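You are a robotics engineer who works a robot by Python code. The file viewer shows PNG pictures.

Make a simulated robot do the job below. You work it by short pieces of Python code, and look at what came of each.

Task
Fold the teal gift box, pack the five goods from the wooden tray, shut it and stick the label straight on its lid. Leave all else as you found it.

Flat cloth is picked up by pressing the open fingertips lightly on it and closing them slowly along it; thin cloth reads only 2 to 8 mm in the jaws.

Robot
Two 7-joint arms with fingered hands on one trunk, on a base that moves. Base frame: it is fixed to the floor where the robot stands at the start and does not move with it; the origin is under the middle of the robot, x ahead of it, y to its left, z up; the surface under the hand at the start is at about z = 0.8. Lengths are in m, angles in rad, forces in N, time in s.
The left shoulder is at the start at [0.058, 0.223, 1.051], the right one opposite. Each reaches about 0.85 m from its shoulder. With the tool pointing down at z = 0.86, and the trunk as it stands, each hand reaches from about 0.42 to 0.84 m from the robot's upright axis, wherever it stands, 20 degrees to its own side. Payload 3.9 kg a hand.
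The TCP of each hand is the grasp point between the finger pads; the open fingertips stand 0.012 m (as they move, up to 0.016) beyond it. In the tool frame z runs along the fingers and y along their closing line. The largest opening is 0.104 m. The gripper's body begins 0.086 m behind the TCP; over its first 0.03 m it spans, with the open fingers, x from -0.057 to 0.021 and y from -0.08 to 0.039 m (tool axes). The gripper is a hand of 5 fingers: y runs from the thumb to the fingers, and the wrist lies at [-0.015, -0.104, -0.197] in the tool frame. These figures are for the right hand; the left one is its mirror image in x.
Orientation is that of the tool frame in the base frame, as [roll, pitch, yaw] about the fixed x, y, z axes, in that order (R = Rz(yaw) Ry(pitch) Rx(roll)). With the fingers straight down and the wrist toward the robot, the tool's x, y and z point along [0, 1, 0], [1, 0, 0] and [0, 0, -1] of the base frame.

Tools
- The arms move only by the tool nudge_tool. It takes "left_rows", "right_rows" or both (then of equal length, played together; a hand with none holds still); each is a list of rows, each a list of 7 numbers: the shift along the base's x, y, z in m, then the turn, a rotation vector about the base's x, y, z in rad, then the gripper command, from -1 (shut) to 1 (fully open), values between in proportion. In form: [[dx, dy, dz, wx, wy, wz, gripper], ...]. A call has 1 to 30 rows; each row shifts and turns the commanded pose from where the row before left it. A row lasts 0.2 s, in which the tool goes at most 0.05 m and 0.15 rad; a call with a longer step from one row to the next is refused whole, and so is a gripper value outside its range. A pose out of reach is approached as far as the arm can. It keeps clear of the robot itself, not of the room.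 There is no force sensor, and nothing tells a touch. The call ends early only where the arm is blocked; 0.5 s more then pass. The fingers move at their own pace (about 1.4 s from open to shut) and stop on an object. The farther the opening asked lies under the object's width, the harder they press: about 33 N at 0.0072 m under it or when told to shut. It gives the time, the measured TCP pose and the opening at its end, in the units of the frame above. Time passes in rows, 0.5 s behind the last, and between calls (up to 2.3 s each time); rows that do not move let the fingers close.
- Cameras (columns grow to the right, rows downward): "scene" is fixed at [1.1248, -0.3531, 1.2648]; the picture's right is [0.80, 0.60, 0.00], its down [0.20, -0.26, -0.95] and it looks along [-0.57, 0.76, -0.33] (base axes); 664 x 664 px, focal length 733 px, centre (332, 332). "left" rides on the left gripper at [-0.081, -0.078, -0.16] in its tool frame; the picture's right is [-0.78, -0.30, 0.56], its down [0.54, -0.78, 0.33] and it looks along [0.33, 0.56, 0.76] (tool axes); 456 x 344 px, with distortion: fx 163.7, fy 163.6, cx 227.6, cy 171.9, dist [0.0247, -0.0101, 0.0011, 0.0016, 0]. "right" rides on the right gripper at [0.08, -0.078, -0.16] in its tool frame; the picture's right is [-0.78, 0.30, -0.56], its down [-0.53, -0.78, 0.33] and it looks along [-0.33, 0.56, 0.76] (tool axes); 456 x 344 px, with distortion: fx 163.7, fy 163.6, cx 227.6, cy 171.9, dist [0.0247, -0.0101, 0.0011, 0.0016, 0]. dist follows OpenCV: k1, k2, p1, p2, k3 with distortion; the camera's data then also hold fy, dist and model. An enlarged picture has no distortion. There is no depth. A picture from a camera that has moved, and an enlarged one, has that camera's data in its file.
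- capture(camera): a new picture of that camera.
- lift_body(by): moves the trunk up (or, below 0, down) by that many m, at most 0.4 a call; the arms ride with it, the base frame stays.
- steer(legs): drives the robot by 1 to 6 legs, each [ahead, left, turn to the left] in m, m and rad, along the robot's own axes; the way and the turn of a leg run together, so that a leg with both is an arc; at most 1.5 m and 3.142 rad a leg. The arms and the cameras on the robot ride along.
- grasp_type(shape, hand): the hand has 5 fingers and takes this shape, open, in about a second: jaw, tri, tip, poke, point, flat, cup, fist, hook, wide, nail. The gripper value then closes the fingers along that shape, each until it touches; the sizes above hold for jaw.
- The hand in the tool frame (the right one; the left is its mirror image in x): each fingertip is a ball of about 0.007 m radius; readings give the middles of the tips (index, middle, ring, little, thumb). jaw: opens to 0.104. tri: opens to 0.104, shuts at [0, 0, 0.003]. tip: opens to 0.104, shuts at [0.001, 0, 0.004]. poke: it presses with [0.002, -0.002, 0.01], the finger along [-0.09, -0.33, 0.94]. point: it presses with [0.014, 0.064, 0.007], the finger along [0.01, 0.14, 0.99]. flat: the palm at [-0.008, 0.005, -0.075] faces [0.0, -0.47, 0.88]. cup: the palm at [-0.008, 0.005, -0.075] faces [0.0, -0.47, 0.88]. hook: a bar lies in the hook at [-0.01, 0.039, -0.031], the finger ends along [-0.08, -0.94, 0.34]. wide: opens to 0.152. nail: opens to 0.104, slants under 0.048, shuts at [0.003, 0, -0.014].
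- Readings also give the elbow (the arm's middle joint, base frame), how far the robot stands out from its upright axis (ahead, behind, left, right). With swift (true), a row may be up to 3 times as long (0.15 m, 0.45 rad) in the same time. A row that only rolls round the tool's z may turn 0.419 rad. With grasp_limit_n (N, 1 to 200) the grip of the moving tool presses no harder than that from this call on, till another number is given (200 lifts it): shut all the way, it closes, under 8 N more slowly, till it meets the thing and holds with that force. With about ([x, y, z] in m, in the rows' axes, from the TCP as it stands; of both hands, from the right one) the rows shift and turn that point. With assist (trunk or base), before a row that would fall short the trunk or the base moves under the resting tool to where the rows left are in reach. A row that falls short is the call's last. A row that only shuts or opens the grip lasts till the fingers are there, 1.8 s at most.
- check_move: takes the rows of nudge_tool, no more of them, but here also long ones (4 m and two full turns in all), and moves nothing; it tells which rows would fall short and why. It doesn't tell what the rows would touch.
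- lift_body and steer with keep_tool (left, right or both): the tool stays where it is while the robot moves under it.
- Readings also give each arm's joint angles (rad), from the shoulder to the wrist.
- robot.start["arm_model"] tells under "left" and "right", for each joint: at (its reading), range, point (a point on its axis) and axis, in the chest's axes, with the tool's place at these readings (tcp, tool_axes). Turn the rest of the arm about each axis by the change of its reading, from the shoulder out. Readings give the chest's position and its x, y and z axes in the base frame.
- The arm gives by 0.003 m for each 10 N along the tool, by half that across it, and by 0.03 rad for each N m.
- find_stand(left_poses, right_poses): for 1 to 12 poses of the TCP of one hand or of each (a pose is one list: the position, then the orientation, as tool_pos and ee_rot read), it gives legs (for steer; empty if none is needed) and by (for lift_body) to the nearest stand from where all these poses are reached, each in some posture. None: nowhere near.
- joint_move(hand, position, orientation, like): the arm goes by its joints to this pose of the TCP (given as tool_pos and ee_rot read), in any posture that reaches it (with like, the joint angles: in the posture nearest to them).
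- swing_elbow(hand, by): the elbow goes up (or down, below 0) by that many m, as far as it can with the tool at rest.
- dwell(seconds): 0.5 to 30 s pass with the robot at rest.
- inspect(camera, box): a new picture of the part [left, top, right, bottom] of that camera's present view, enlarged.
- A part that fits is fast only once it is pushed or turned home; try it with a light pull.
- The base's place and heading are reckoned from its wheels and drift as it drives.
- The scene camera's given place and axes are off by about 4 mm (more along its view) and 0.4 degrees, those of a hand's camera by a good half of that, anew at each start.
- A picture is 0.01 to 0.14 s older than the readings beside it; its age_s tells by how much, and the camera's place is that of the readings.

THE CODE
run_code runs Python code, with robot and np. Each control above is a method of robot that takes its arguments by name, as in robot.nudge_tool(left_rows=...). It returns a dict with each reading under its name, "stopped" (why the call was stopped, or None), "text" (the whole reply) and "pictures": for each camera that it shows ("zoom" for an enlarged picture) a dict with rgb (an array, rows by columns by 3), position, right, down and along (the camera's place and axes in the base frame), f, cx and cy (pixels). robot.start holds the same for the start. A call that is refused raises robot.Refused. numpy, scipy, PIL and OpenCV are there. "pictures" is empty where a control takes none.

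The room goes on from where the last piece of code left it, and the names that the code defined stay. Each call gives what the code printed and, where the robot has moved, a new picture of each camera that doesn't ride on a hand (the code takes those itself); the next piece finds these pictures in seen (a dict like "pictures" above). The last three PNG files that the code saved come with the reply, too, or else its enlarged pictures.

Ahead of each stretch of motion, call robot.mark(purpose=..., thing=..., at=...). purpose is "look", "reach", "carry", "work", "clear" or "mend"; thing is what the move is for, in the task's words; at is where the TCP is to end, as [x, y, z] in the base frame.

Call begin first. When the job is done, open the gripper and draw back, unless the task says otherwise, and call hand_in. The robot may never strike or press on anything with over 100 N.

Request:
begin()

```text
The code runs in /workdir/runs/start0.
time_s: 0.0
left_tool_pos: [0.3519, 0.4727, 0.9485]
left_ee_rot: [-3.14, 0.0, 1.571]
left_width: 0.1036
left_shape: jaw
left_fingertips: [[-0.0058, 0.058, 0.003], [0.0117, 0.0584, 0.0038], [0.0284, 0.0607, -0.0001], [0.0431, 0.0564, -0.0197], [-0.0002, -0.0588, 0.0024]]
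left_joint angles: [0.003, 1.115, 0.93, 2.143, 1.342, -1.792, 0.195]
left_elbow: [0.0458, 0.5231, 0.9207]
right_tool_pos: [0.4348, 0.0338, 1.0206]
right_ee_rot: [-3.139, 0.001, 1.571]
right_width: 0.1034
right_shape: jaw
right_fingertips: [[0.0063, 0.0582, 0.0027], [-0.0102, 0.0583, 0.0045], [-0.0285, 0.0586, -0.0007], [-0.0426, 0.0569, -0.0191], [0.0005, -0.0589, 0.0016]]
right_joint angles: [1.913, 0.182, -1.182, 1.899, -1.946, 1.972, -1.595]
right_elbow: [0.376, -0.2617, 1.1164]
trunk travel left (down, up): [-0.175, 0.216]
robot x, y, heading: [-0.0036, -0.0001, 0.003]
stands out: [0.511, 0.424, 0.592, 0.328]
chest position: [0.0202, 0.003, 1.0569]
chest axes: [[0.9859, -0.0004, -0.1675], [0.0, 1.0, -0.0022], [0.1675, 0.0021, 0.9859]]
at 0 s; pictures: scene
```

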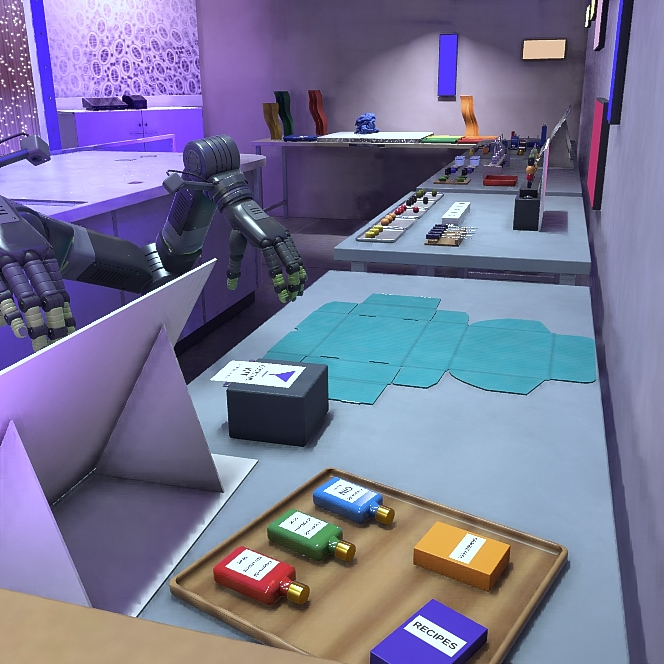

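```python
from PIL import Image
import json, os
print(robot.start.keys())
print({k:v for k,v in robot.start.items() if k not in ('pictures','text')})
def save(p,name,scale=1):
    im=Image.fromarray(np.asarray(p['rgb']).astype(np.uint8))
    if scale!=1: im=im.resize((int(im.width*scale),int(im.height*scale)),Image.LANCZOS)
    im.save(name)
P={}
for c in ['left','right']:
    r=robot.capture(camera=c)
    P[c]=r['pictures'][c]
    save(P[c],c+'.png',2)
    print({k:v for k,v in P[c].items() if k!='rgb'})
print({k:v for k,v in robot.start['pictures']['scene'].items() if k!='rgb'})
```

```text
dict_keys(['stopped', 'text', 'time_s', 'left_tool_pos', 'left_ee_rot', 'left_width', 'left_shape', 'left_fingertips', 'left_joint angles', 'left_elbow', 'right_tool_pos', 'right_ee_rot', 'right_width', 'right_shape', 'right_fingertips', 'right_joint angles', 'right_elbow', 'trunk travel left (down, up)', 'robot x, y, heading', 'stands out', 'chest position', 'chest axes', 'pictures', 'arm_model'])
{'stopped': None, 'time_s': 0.0, 'left_tool_pos': [0.3519, 0.4727, 0.9485], 'left_ee_rot': [-3.14, 0.0, 1.571], 'left_width': 0.1036, 'left_shape': 'jaw', 'left_fingertips': [[-0.0058, 0.058, 0.003], [0.0117, 0.0584, 0.0038], [0.0284, 0.0607, -0.0001], [0.0431, 0.0564, -0.0197], [-0.0002, -0.0588, 0.0024]], 'left_joint angles': [0.003, 1.115, 0.93, 2.143, 1.342, -1.792, 0.195], 'left_elbow': [0.0458, 0.5231, 0.9207], 'right_tool_pos': [0.4348, 0.0338, 1.0206], 'right_ee_rot': [-3.139, 0.001, 1.571], 'right_width': 0.1034, 'right_shape': 'jaw', 'right_fingertips': [[0.0063, 0.0582, 0.0027], [-0.0102, 0.0583, 0.0045], [-0.0285, 0.0586, -0.0007], [-0.0426, 0.0569, -0.0191], [0.0005, -0.0589, 0.0016]], 'right_joint angles': [1.913, 0.182, -1.182, 1.899, -1.946, 1.972, -1.595], 'right_elbow':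 [0.376, -0.2617, 1.1164], 'trunk travel left (down, up)': [-0.175, 0.216], 'robot x, y, heading': [-0.0036, -0.0001, 0.003], 'stands out': [0.511, 0.424, 0.592, 0.328], 'chest position': [0.0202, 0.003, 1.0569], 'chest axes': [[0.9859, -0.0004, -0.1675], [0.0, 1.0, -0.0022], [0.1675, 0.0021, 0.9859]], 'arm_model': {'left': {'at': [0.00349, 1.11544, 0.93096, 2.14326, 1.34286, -1.79158, 0.19513], 'range': [[-1.15192, 2.96706], [-0.40143, 2.56563], [-2.56563, 2.56563], [0.03491, 2.51327], [-2.86234, 2.86234], [-2.00713, 2.00713], [-3.00197, 3.00197]], 'point': [[0.0389, 0.1513, 0.0008], [0.0388, 0.2208, 0.001], [0.039, 0.3091, -0.0421], [0.0513, 0.5223, -0.128], [0.1059, 0.5227, -0.0457], [0.2083, 0.4833, 0.1282], [0.2483, 0.4834, 0.0904]], 'axis': [[0.0004, -1.0, -0.0021], [1.0, 0.0004, 0.0045], [-0.0016, -0.899, 0.4379], [0.8047, -0.2612, -0.5332], [-0.4981, 0.1917, -0.8457], [-0.1328, -0.9806, -0.144], [-0.727, -0.0024, 0.6867]], 'slides': [False, False, False, False, False, False, False], 'tcp': [0.3443, 0.4689, -0.0488], 'tool_axes': [[-0.0004, 1.0, 0.0031], [0.9859, -0.0001, 0.1673], [0.1673, 0.0032, -0.9859]]}, 'right': {'at': [1.91288, 0.18221, -1.18106, 1.89857, -1.94639, 1.97309, -1.59453], 'range': [[-1.15192, 2.96706], [-0.40143, 2.56563], [-2.56563, 2.56563], [0.03491, 2.51327], [-2.86234, 2.86234], [-2.00713, 2.00713], [-3.00197, 3.00197]], 'point': [[0.039, -0.1558, 0.0002], [0.039, -0.2253, 0.0], [0.13, -0.2432, 0.0325], [0.343, -0.2667, 0.1166], [0.3346, -0.1753, 0.1533], [0.2791, 0.0136, 0.2125], [0.3191, 0.0138, 0.1747]], 'axis': [[0.0004, -1.0, -0.0021], [0.3364, 0.0021, -0.9417], [0.9262, -0.1816, 0.3304], [-0.3759, -0.3756, 0.8471], [-0.2701, 0.9189, 0.2876], [-0.6868, 0.0255, -0.7264], [0.7267, 0.0025, -0.687]], 'slides': [False, False, False, False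, False, False, False], 'tcp': [0.415, 0.0293, 0.0355], 'tool_axes': [[-0.0006, 1.0, 0.003], [0.986, 0.0001, 0.1669], [0.1669, 0.0031, -0.986]]}}}
{'position': array([0.2753, 0.394 , 1.1074]), 'right': array([-0.2974, -0.7762, -0.5559]), 'down': array([-0.777 ,  0.5351, -0.3315]), 'along': array([ 0.5548,  0.3333, -0.7623]), 'f': 163.7, 'cx': 227.6, 'cy': 171.9, 'fy': 163.6, 'dist': array([ 0.0247, -0.0101,  0.0011,  0.0016,  0.    ]), 'model': 'radial', 'age_s': 0.046}
{'position': array([0.359 , 0.1126, 1.1815]), 'right': array([ 0.2969, -0.7749,  0.5579]), 'down': array([-0.7763, -0.5362, -0.3316]), 'along': array([ 0.5561, -0.3346, -0.7607]), 'f': 163.7, 'cx': 227.6, 'cy': 171.9, 'fy': 163.6, 'dist': array([ 0.0247, -0.0101,  0.0011,  0.0016,  0.    ]), 'model': 'radial', 'age_s': 0.043}
{'position': array([ 1.1248, -0.3531,  1.2648]), 'right': array([0.7988, 0.6016, 0.    ]), 'down': array([ 0.1965, -0.2609, -0.9451]), 'along': array([-0.5686,  0.755 , -0.3267]), 'f': 732.8, 'cx': 332.0, 'cy': 332.0, 'age_s': 0.024}
at 0 s; pictures: left.png, right.png
```

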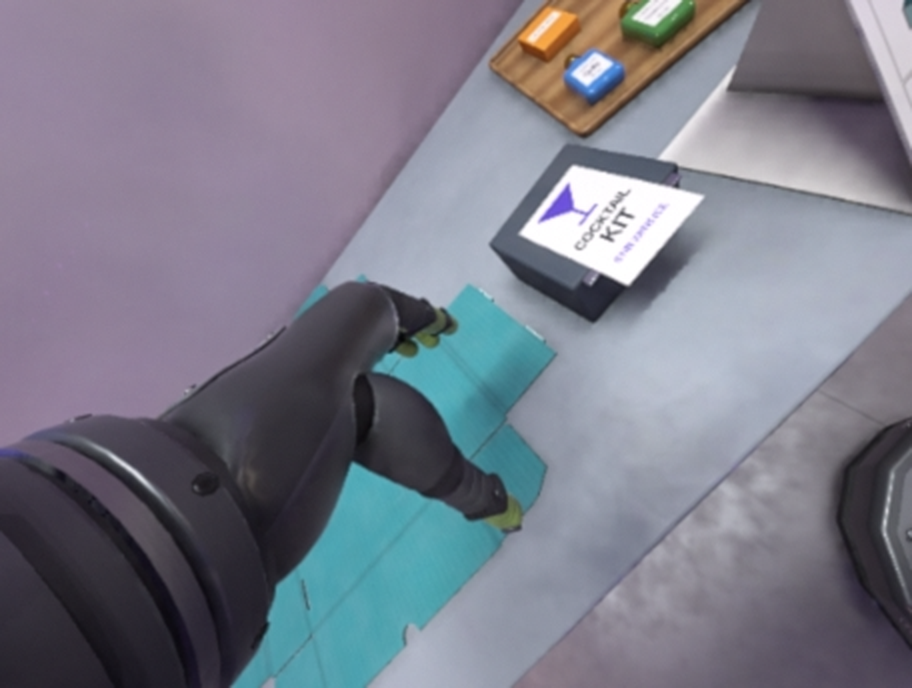

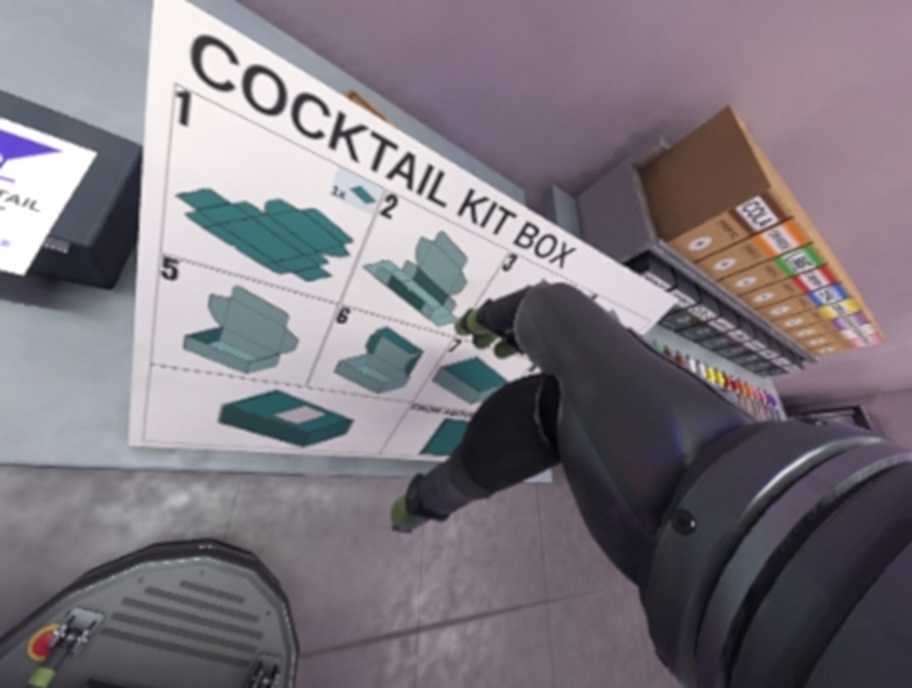

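```python
def zoom(cam,box,name,scale=1):
    r=robot.inspect(camera=cam,box=box)
    p=r['pictures']['zoom']
    save(p,name,scale)
    return p
z1=zoom('right',[60,20,260,230],'z1.png')
print(z1['rgb'].shape,{k:v for k,v in z1.items() if k!='rgb'})
z2=zoom('right',[160,90,340,240],'z2.png')
z3=zoom('scene',[240,270,610,420],'z3.png')
print(z3['rgb'].shape,{k:v for k,v in z3.items() if k!='rgb'})
```

```text
(347, 456, 3) {'position': array([0.359 , 0.1126, 1.1815]), 'right': array([ 0.2969, -0.7749,  0.5579]), 'down': array([-0.7763, -0.5362, -0.3316]), 'along': array([ 0.5561, -0.3346, -0.7607]), 'f': 271.1, 'cx': 339.7, 'cy': 250.9, 'age_s': 0.043}
(664, 664, 3) {'position': array([ 1.1248, -0.3531,  1.2648]), 'right': array([0.7988, 0.6016, 0.    ]), 'down': array([ 0.1965, -0.2609, -0.9451]), 'along': array([-0.5686,  0.755 , -0.3267]), 'f': 1315.1, 'cx': 165.1, 'cy': 308.7, 'age_s': 0.024}
at 0 s; pictures: z1.png, z2.png, z3.png
```

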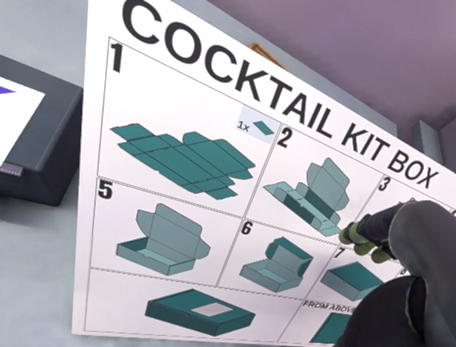

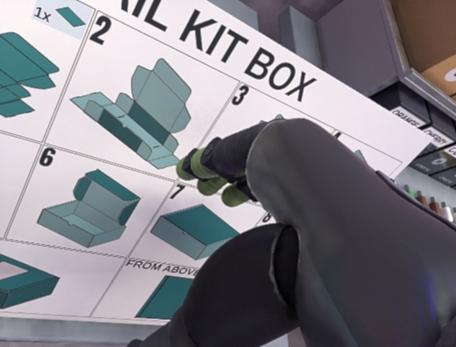

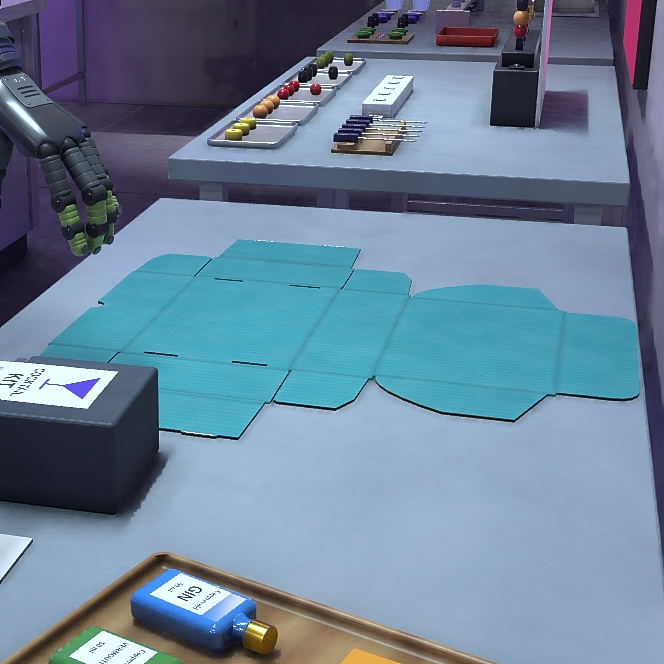

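```python
a=zoom('right',[80,80,185,150],'z1.png',2)
b=zoom('right',[170,100,250,170],'z2.png',2)
c=zoom('right',[80,130,240,230],'z3.png',2)
```

```text
at 0 s; pictures: z1.png, z2.png, z3.png
```

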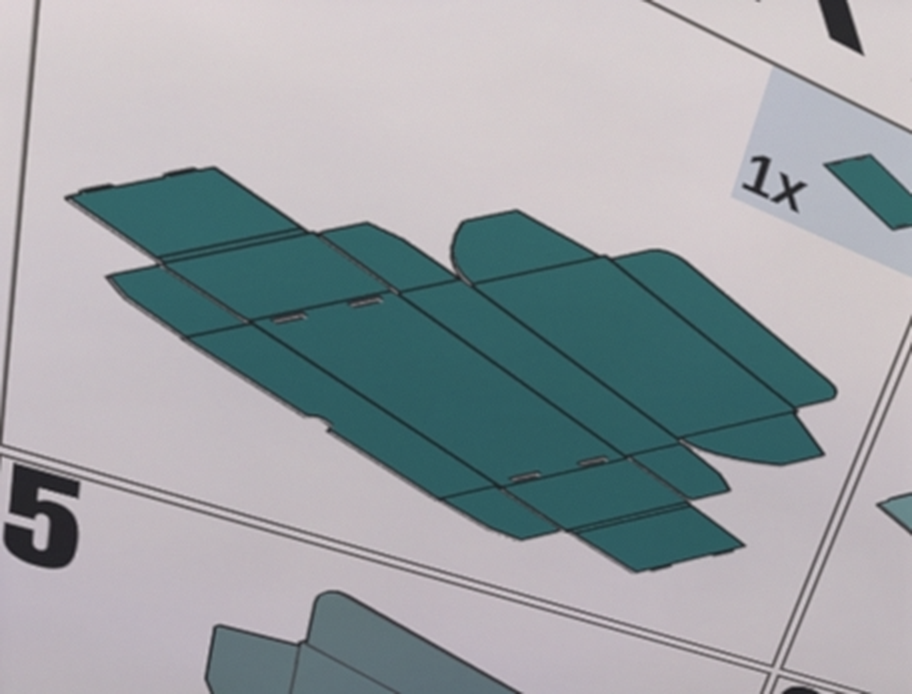

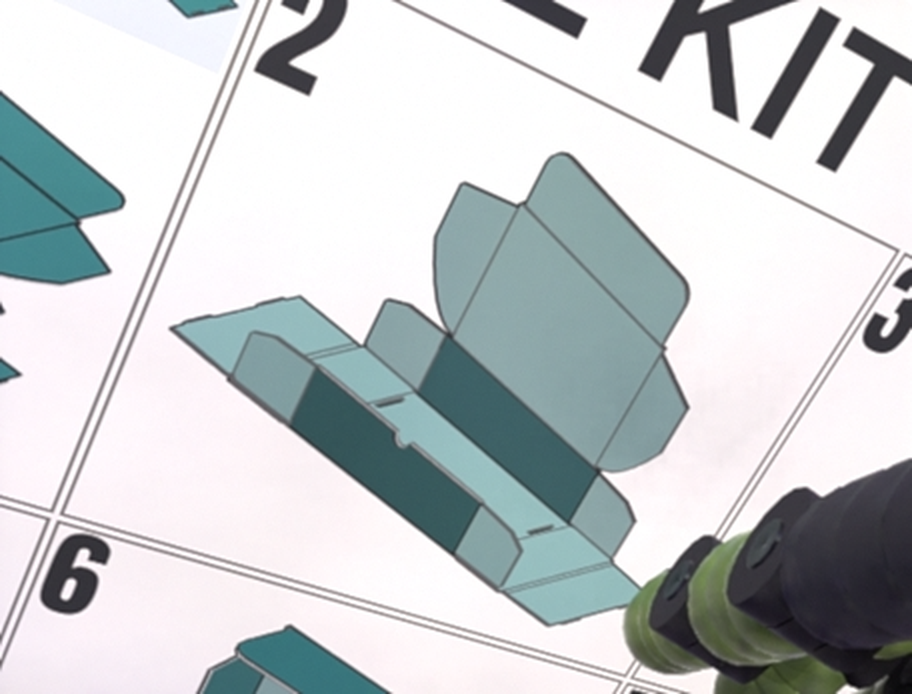

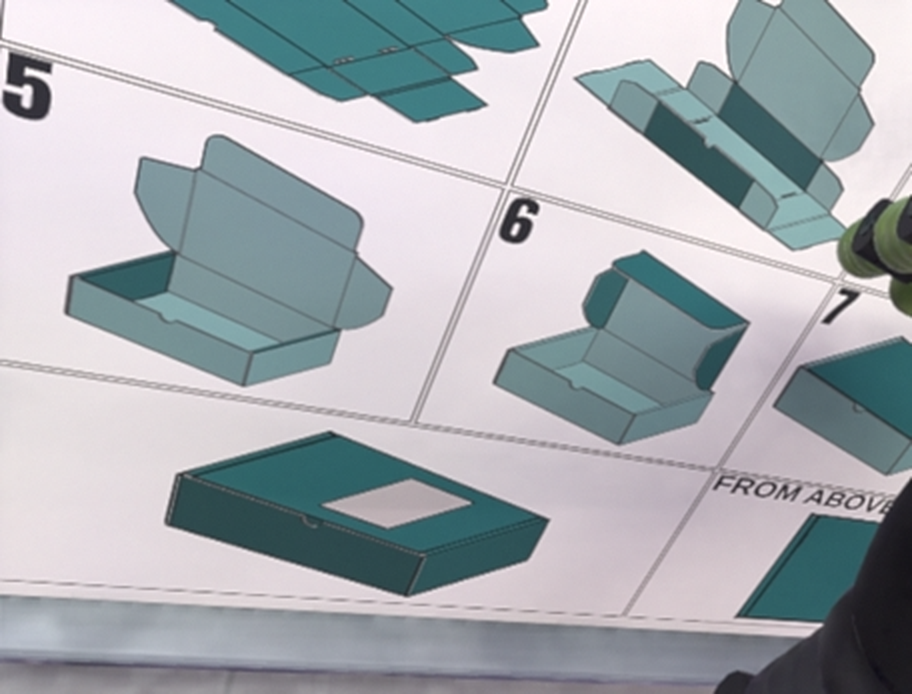

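```python
import cv2
def proj(p,X):
    X=np.asarray(X,float); d=X-np.asarray(p['position'])
    x=d@np.asarray(p['right']); y=d@np.asarray(p['down']); z=d@np.asarray(p['along'])
    a=x/z; b=y/z
    if p.get('dist') is not None:
        k1,k2,p1,p2,k3=p['dist']; r2=a*a+b*b; s=1+k1*r2+k2*r2*r2+k3*r2**3
        a,b=a*s+2*p1*a*b+p2*(r2+2*a*a), b*s+p1*(r2+2*b*b)+2*p2*a*b
    return np.stack([p['f']*a+p['cx'],p.get('fy',p['f'])*b+p['cy']],-1),z
def ray(p,u,v):
    a=(u-p['cx'])/p['f']; b=(v-p['cy'])/p.get('fy',p['f'])
    if p.get('dist') is not None:
        q=cv2.undistortPoints(np.array([[[a,b]]],float),np.eye(3),np.asarray(p['dist'],float))[0,0]; a,b=q
    d=a*np.asarray(p['right'])+b*np.asarray(p['down'])+np.asarray(p['along'])
    return np.asarray(p['position'],float),d/np.linalg.norm(d)
def onz(p,u,v,z):
    o,d=ray(p,u,v); return o+d*(z-o[2])/d[2]
def tri(*obs):
    A=np.zeros((3,3));b=np.zeros(3);R=[]
    for p,u,v in obs:
        o,d=ray(p,u,v);M=np.eye(3)-np.outer(d,d);A+=M;b+=M@o;R.append((o,M))
    X=np.linalg.solve(A,b); return X,[round(float(np.linalg.norm(M@(X-o))),4) for o,M in R]
def ortho(ps,z,x0,x1,y0,y1,res=0.0006):
    # picture: up=+x, left=+y
    xs=np.arange(x1,x0,-res); ys=np.arange(y1,y0,-res)
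    X,Y=np.meshgrid(xs,ys,indexing='ij'); G=np.stack([X,Y,np.full_like(X,z)],-1)
    out=np.zeros(X.shape+(3,),np.uint8)
    for p in ps:
        uv,zz=proj(p,G); im=np.asarray(p['rgb']).astype(np.uint8)
        m=(uv[...,0]>=1)&(uv[...,0]<im.shape[1]-1)&(uv[...,1]>=1)&(uv[...,1]<im.shape[0]-1)&(zz>0)
        w=cv2.remap(im,(uv[...,0]-0.5).astype(np.float32),(uv[...,1]-0.5).astype(np.float32),cv2.INTER_CUBIC)
        out[m]=w[m]
    return out
def grid(out,x0,x1,y0,y1,res,step=0.05):
    out=out.copy()
    for x in np.arange(np.ceil(x0/step)*step,x1,step):
        r=int(round((x1-x)/res)); cv2.line(out,(0,r),(12,r),(255,255,0),1); cv2.putText(out,'%.2f'%x,(14,r+4),0,0.4,(255,255,0),1)
        for y in np.arange(np.ceil(y0/step)*step,y1,step):
            c=int(round((y1-y)/res)); cv2.circle(out,(c,r),1,(255,0,0),-1)
    for y in np.arange(np.ceil(y0/step)*step,y1,step):
        c=int(round((y1-y)/res)); cv2.line(out,(c,0),(c,12),(255,255,0),1); cv2.putText(out,'%.2f'%y,(c-14,24),0,0.4,(255,255,0),1)
    return out
def zz(cam,box):
    return robot.inspect(camera=cam,box=[int(b) for b in box])['pictures']['zoom']
S0=robot.start['pictures']['scene']
mos=[zz('scene',[l,t,l+120,t+120]) for l in (200,310,420,500) for t in (285,)]+[zz('scene',[l,350,l+120,470]) for l in (200,310)]
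o=ortho([S0]+mos,0.8,0.3,0.95,0.15,0.85,0.0007)
Image.fromarray(grid(o,0.3,0.95,0.15,0.85,0.0007)).save('o.png')
o=ortho([P['left']],0.8,0.3,0.95,0.15,0.85,0.0007)
Image.fromarray(grid(o,0.3,0.95,0.15,0.85,0.0007)).save('o2.png')
```

```text
at 0 s; pictures: o.png, o2.png
```

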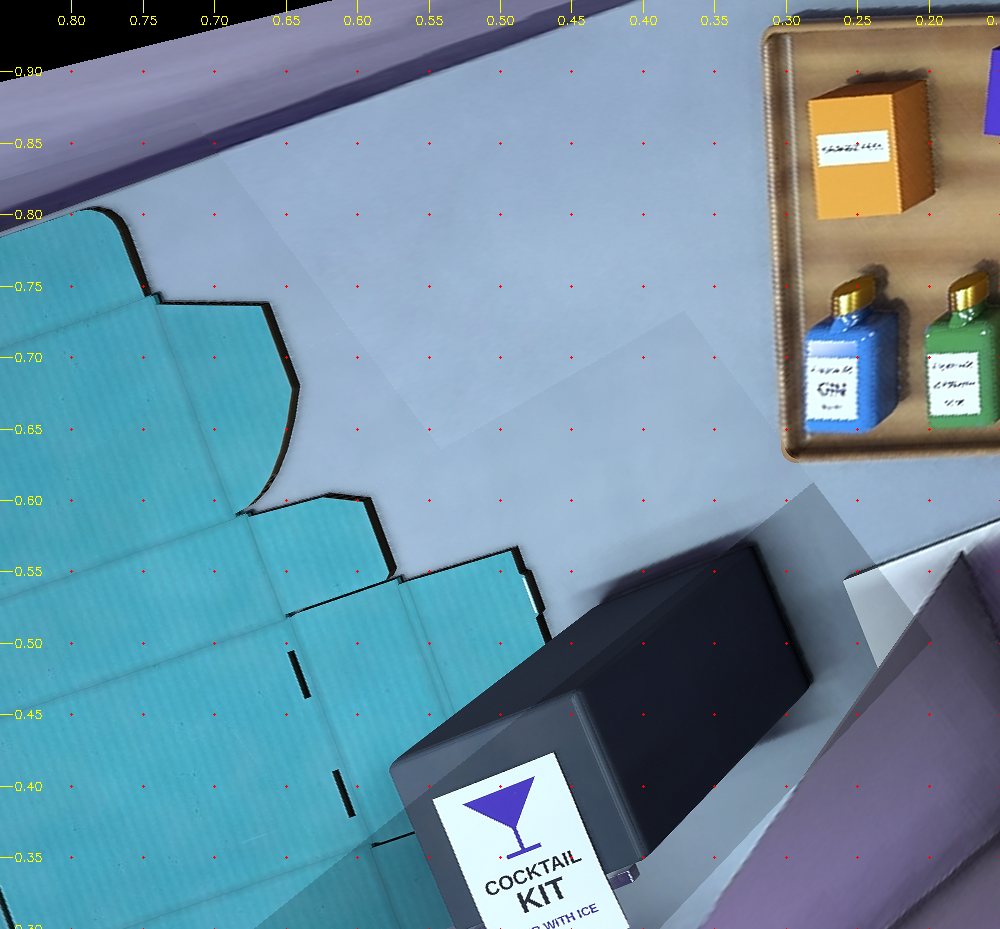

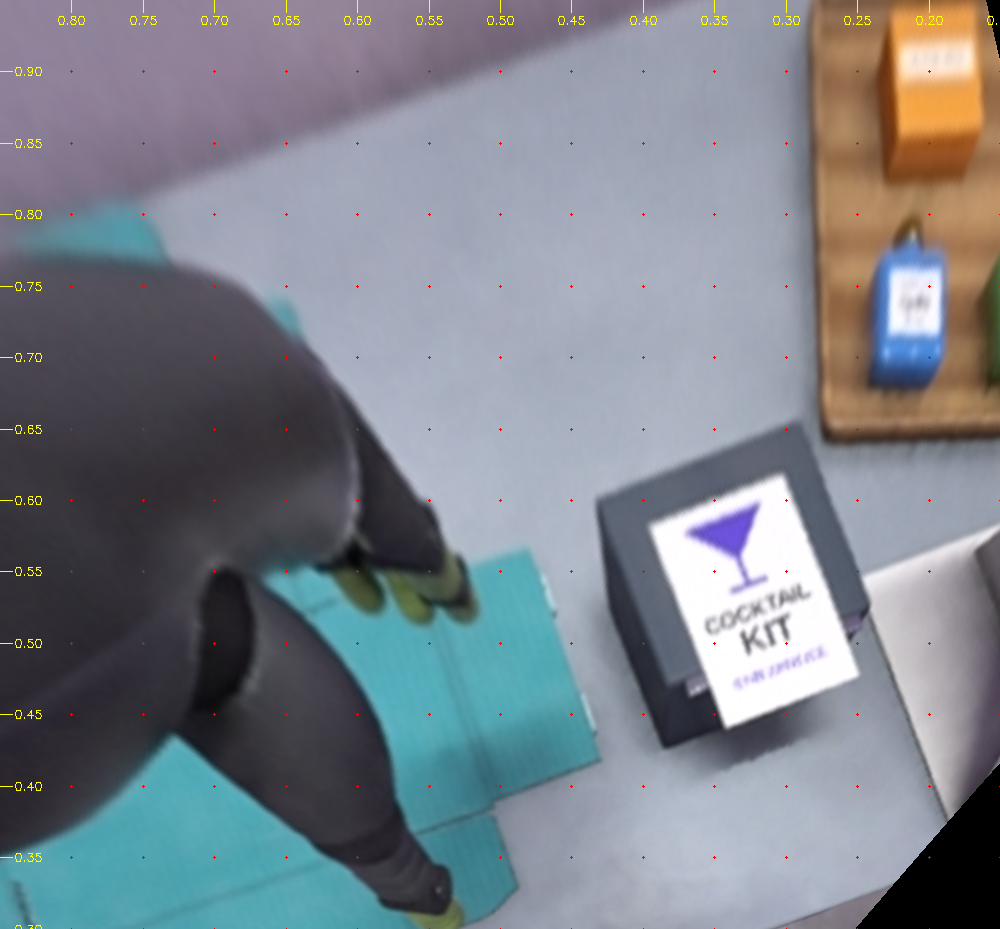

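```python
ext=(0.0,1.05,-0.15,1.25)
o=ortho([S0]+mos,0.8,*ext,0.0012)
Image.fromarray(grid(o,*ext,0.0012,0.1)).save('o.png')
ext2=(0.1,0.9,0.4,1.2)
o=ortho([S0]+mos,0.8,*ext2,0.0007)
Image.fromarray(grid(o,*ext2,0.0007)).save('o2.png')
o=ortho([P['left']],0.8,*ext,0.0012)
Image.fromarray(grid(o,*ext,0.0012,0.1)).save('o3.png')
```

```text
at 0 s; pictures: o.png, o2.png, o3.png
```

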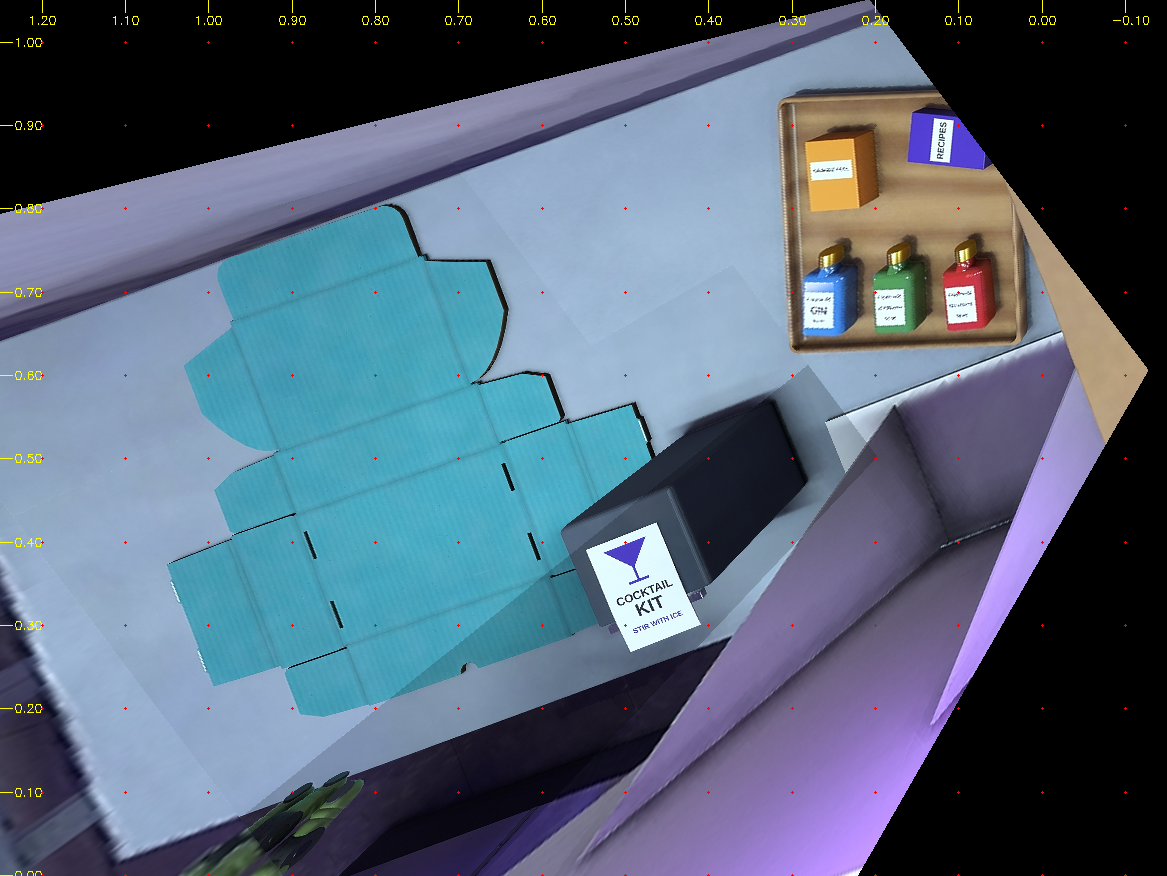

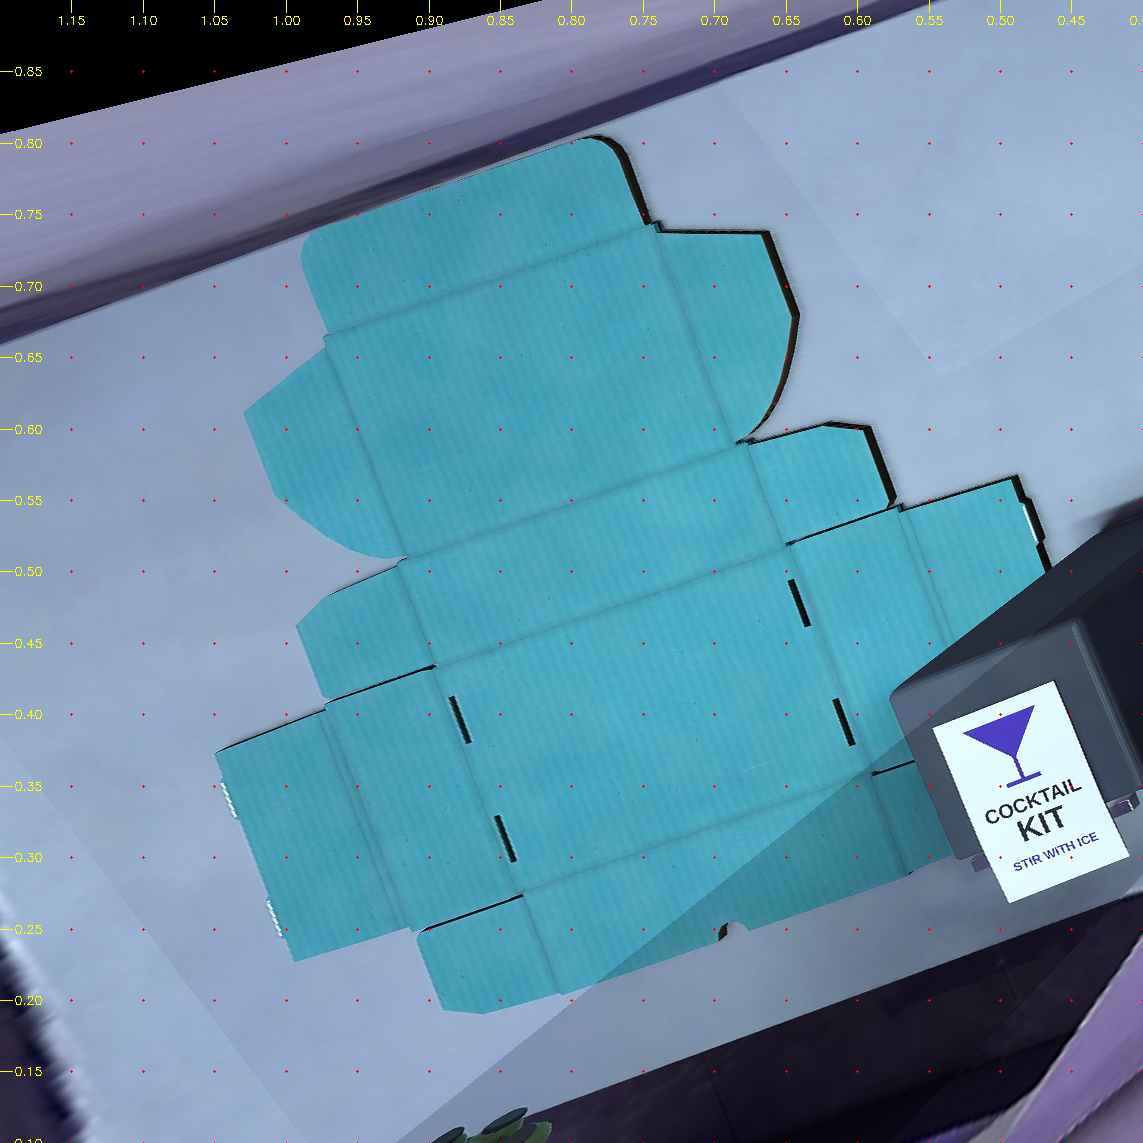

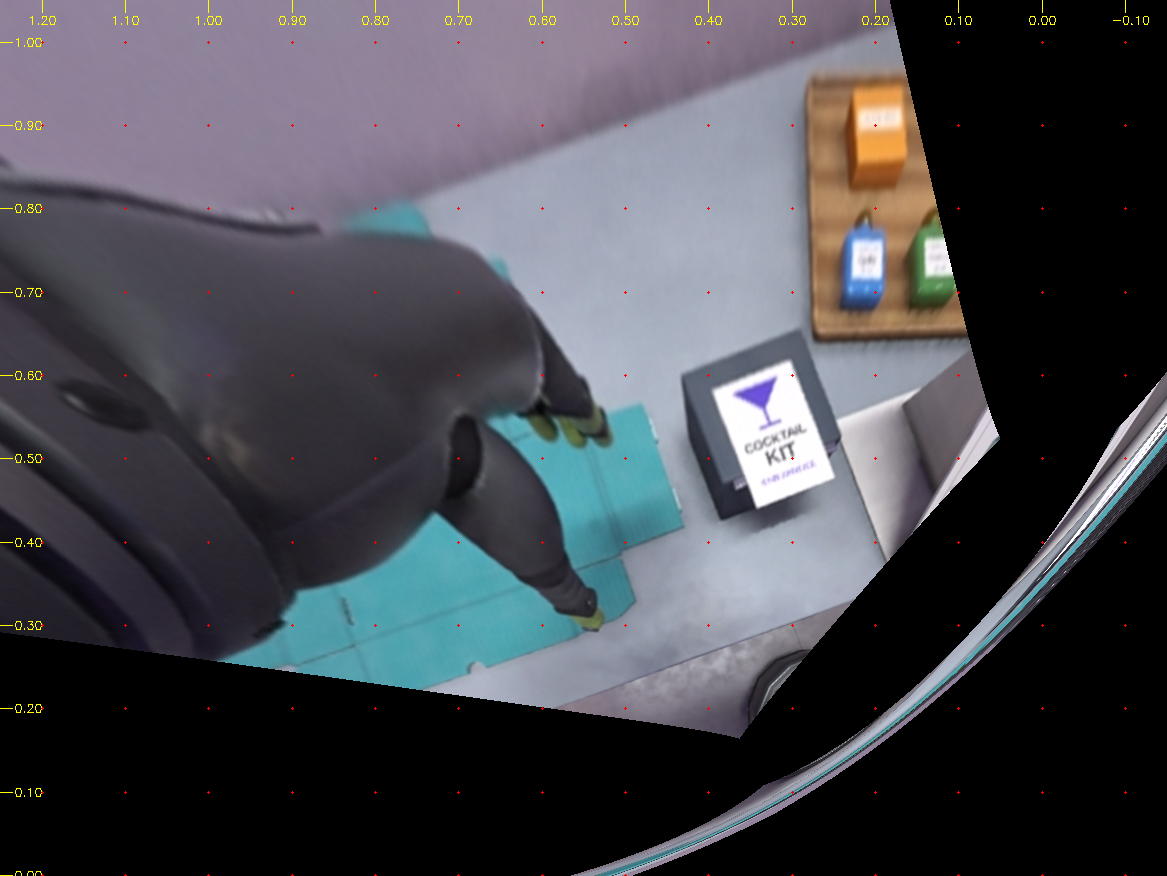

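```python
import time
a=zoom('scene',[330,340,440,450],'z1.png',1.5)
b=zoom('scene',[490,310,600,420],'z2.png',1.5)
c=zoom('scene',[200,335,335,470],'z3.png',1.5)
```

```text
at 0 s; pictures: z1.png, z2.png, z3.png
```

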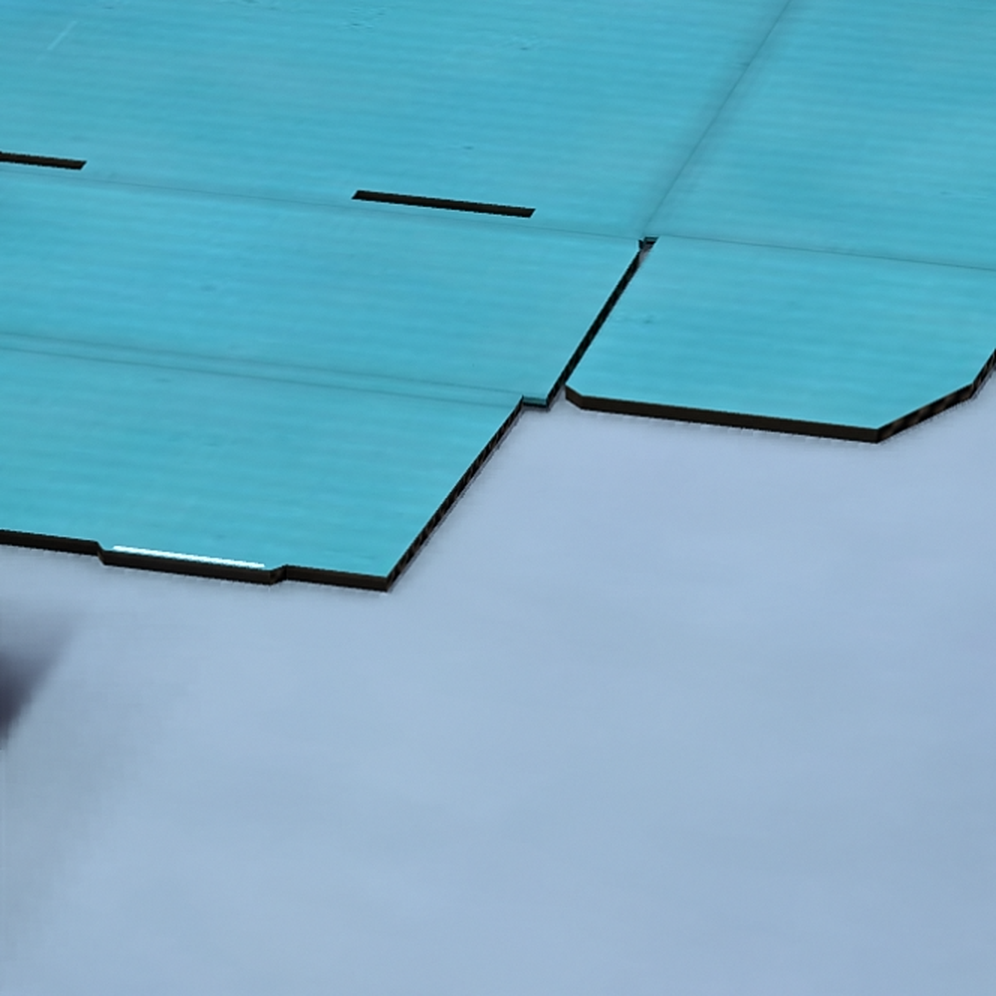

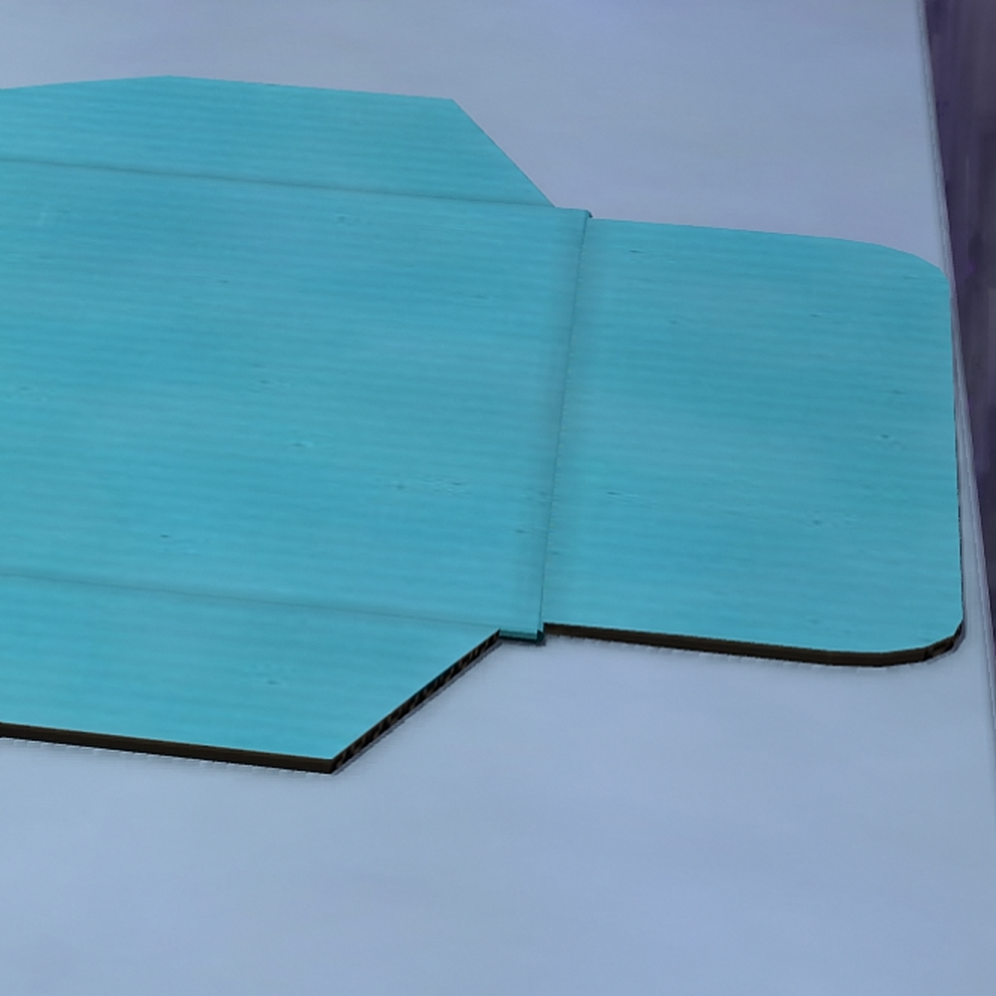

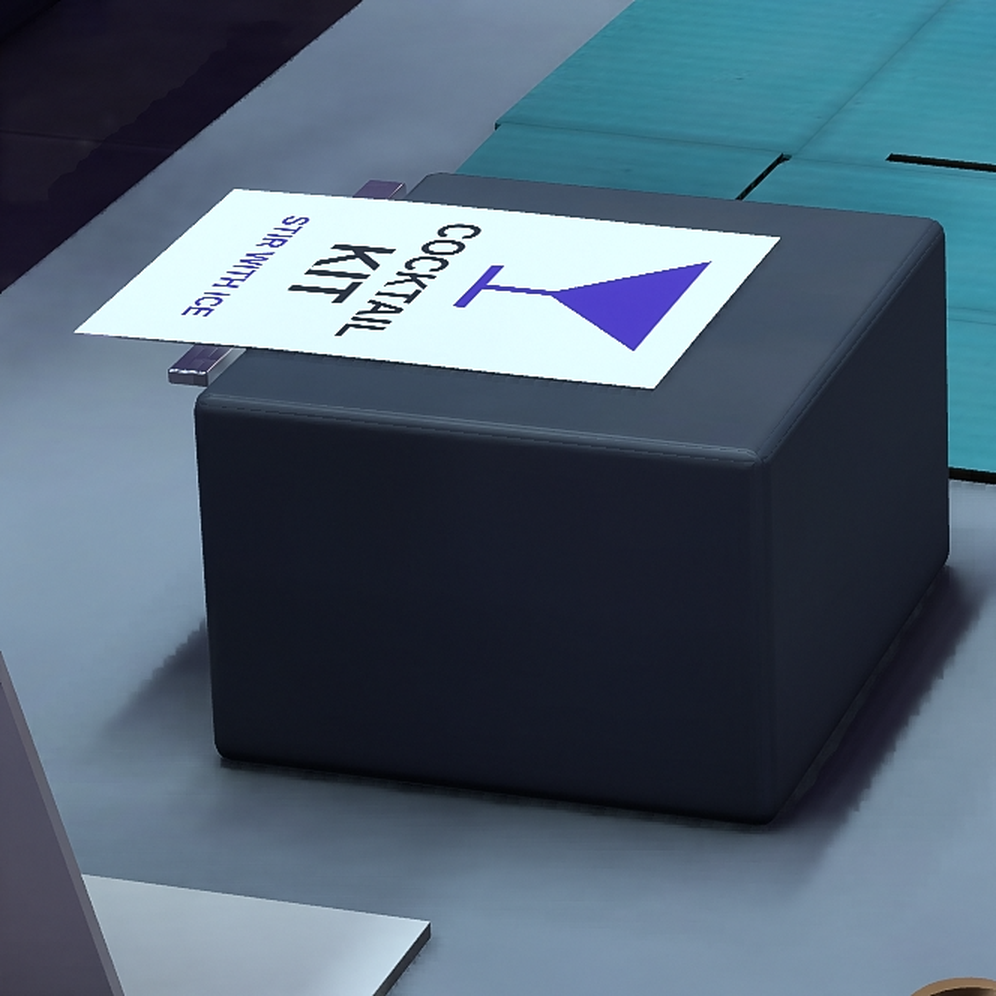

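```python
from scipy.spatial.transform import Rotation as Rot
TH=np.radians(20.0)
def Rz(a): return np.array([[np.cos(a),-np.sin(a),0],[np.sin(a),np.cos(a),0],[0,0,1]])
RT=Rz(TH)
def T2B(p): return np.asarray(p,float)@RT.T
def B2T(p): return np.asarray(p,float)@RT
def camT(p):
    q=dict(p)
    for k in ('position','right','down','along'): q[k]=B2T(p[k])
    return q
def top(ps,z,ext,res,name,step=0.05):
    o=ortho([camT(p) for p in ps],z,*ext,res); Image.fromarray(grid(o,*ext,res,step)).save(name); return o
mos=[zz('scene',[l,t,l+111,t+111]) for t in (270,340) for l in (220,310,400,495)]
top([S0]+mos,0.803,(0.35,1.07,0.2,0.95),0.0006,'o.png')
Lz=[zz('left',[l,t,l+114,t+86]) for t in (60,130,200,258) for l in (100,190,280)]
top([P['left']]+Lz,0.803,(0.35,1.07,0.0,0.75),0.0006,'o2.png')
```

```text
at 0 s; pictures: o.png, o2.png
```

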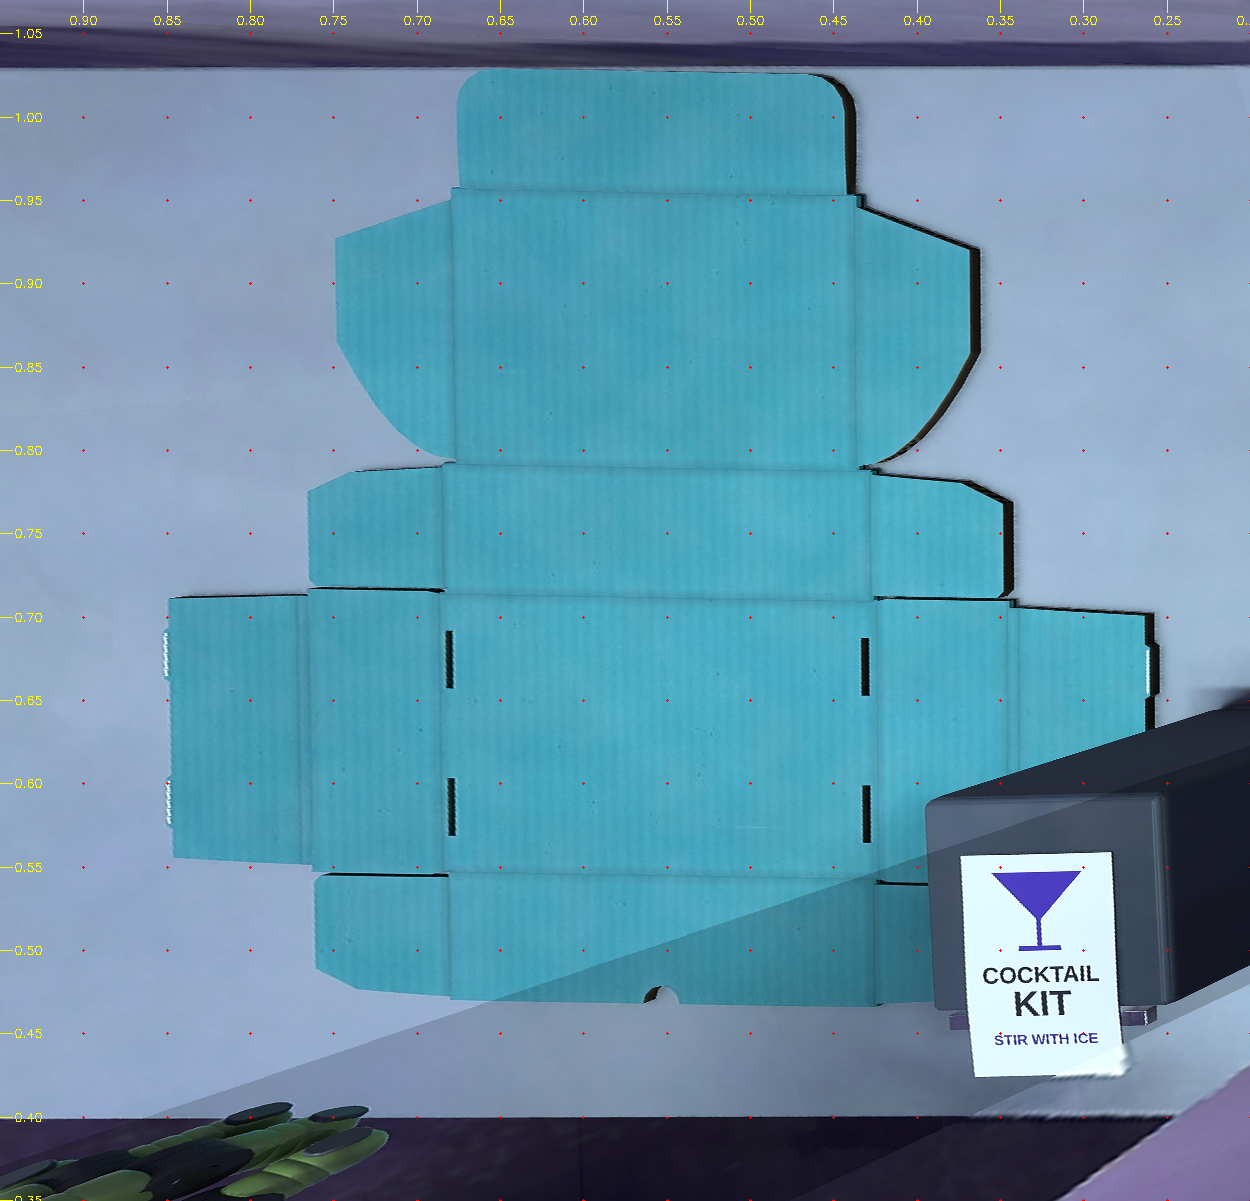

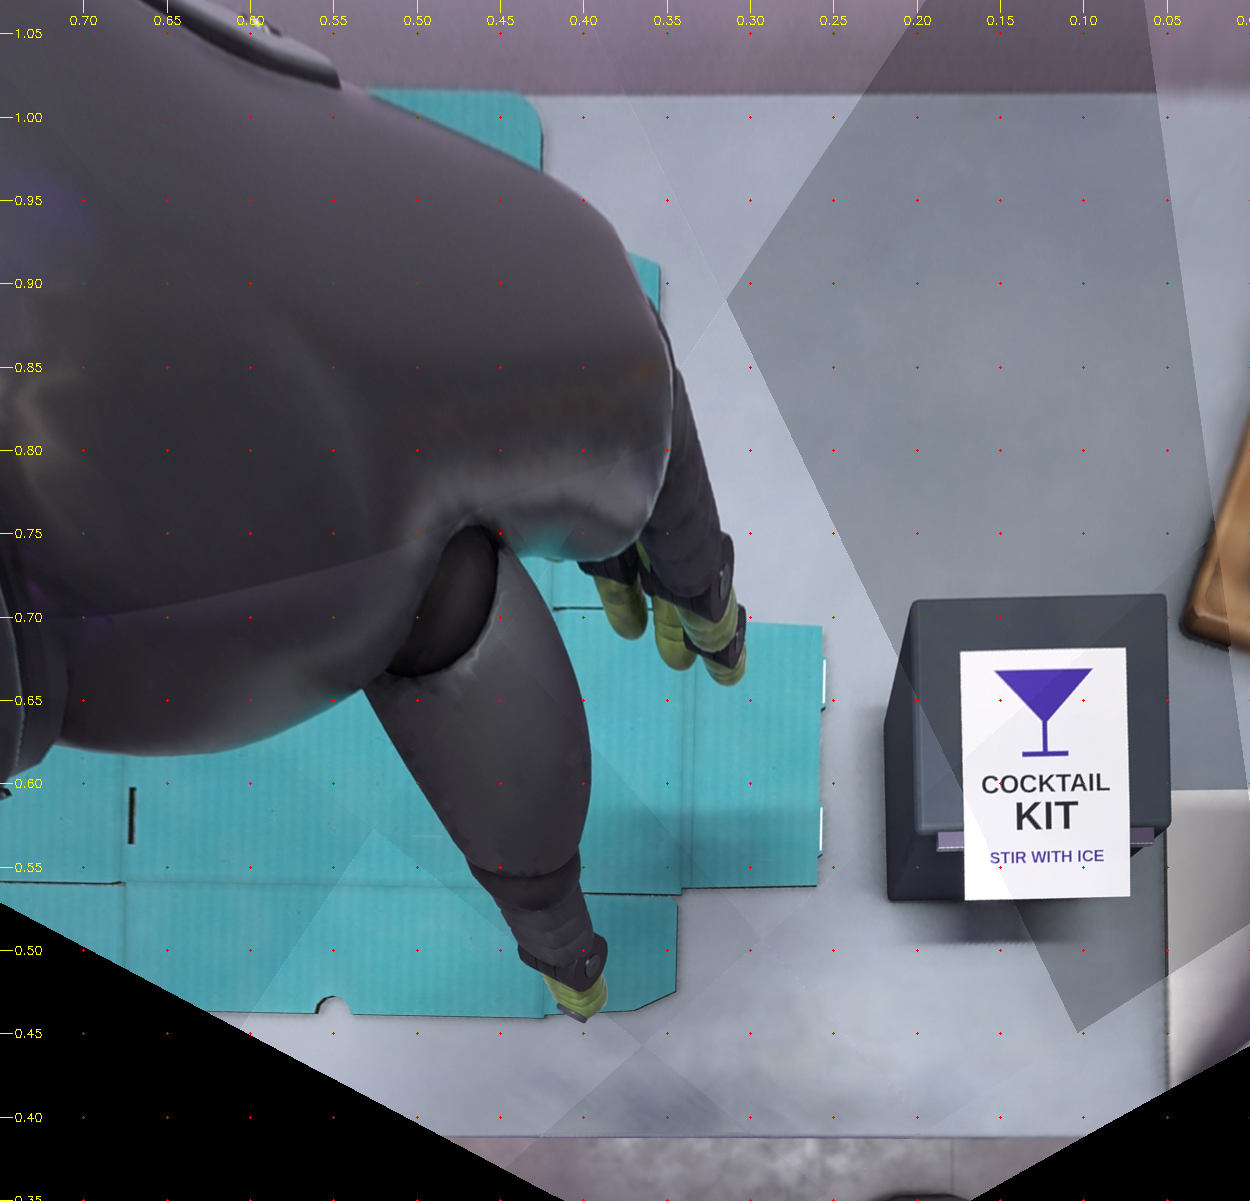

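```python
a=zoom('scene',[205,200,316,311],'z1.png',1.5)
b=zoom('left',[185,130,261,187],'z2.png',2)
c=zoom('left',[205,220,281,277],'z3.png',2)
```

```text
at 0 s; pictures: z1.png, z2.png, z3.png
```

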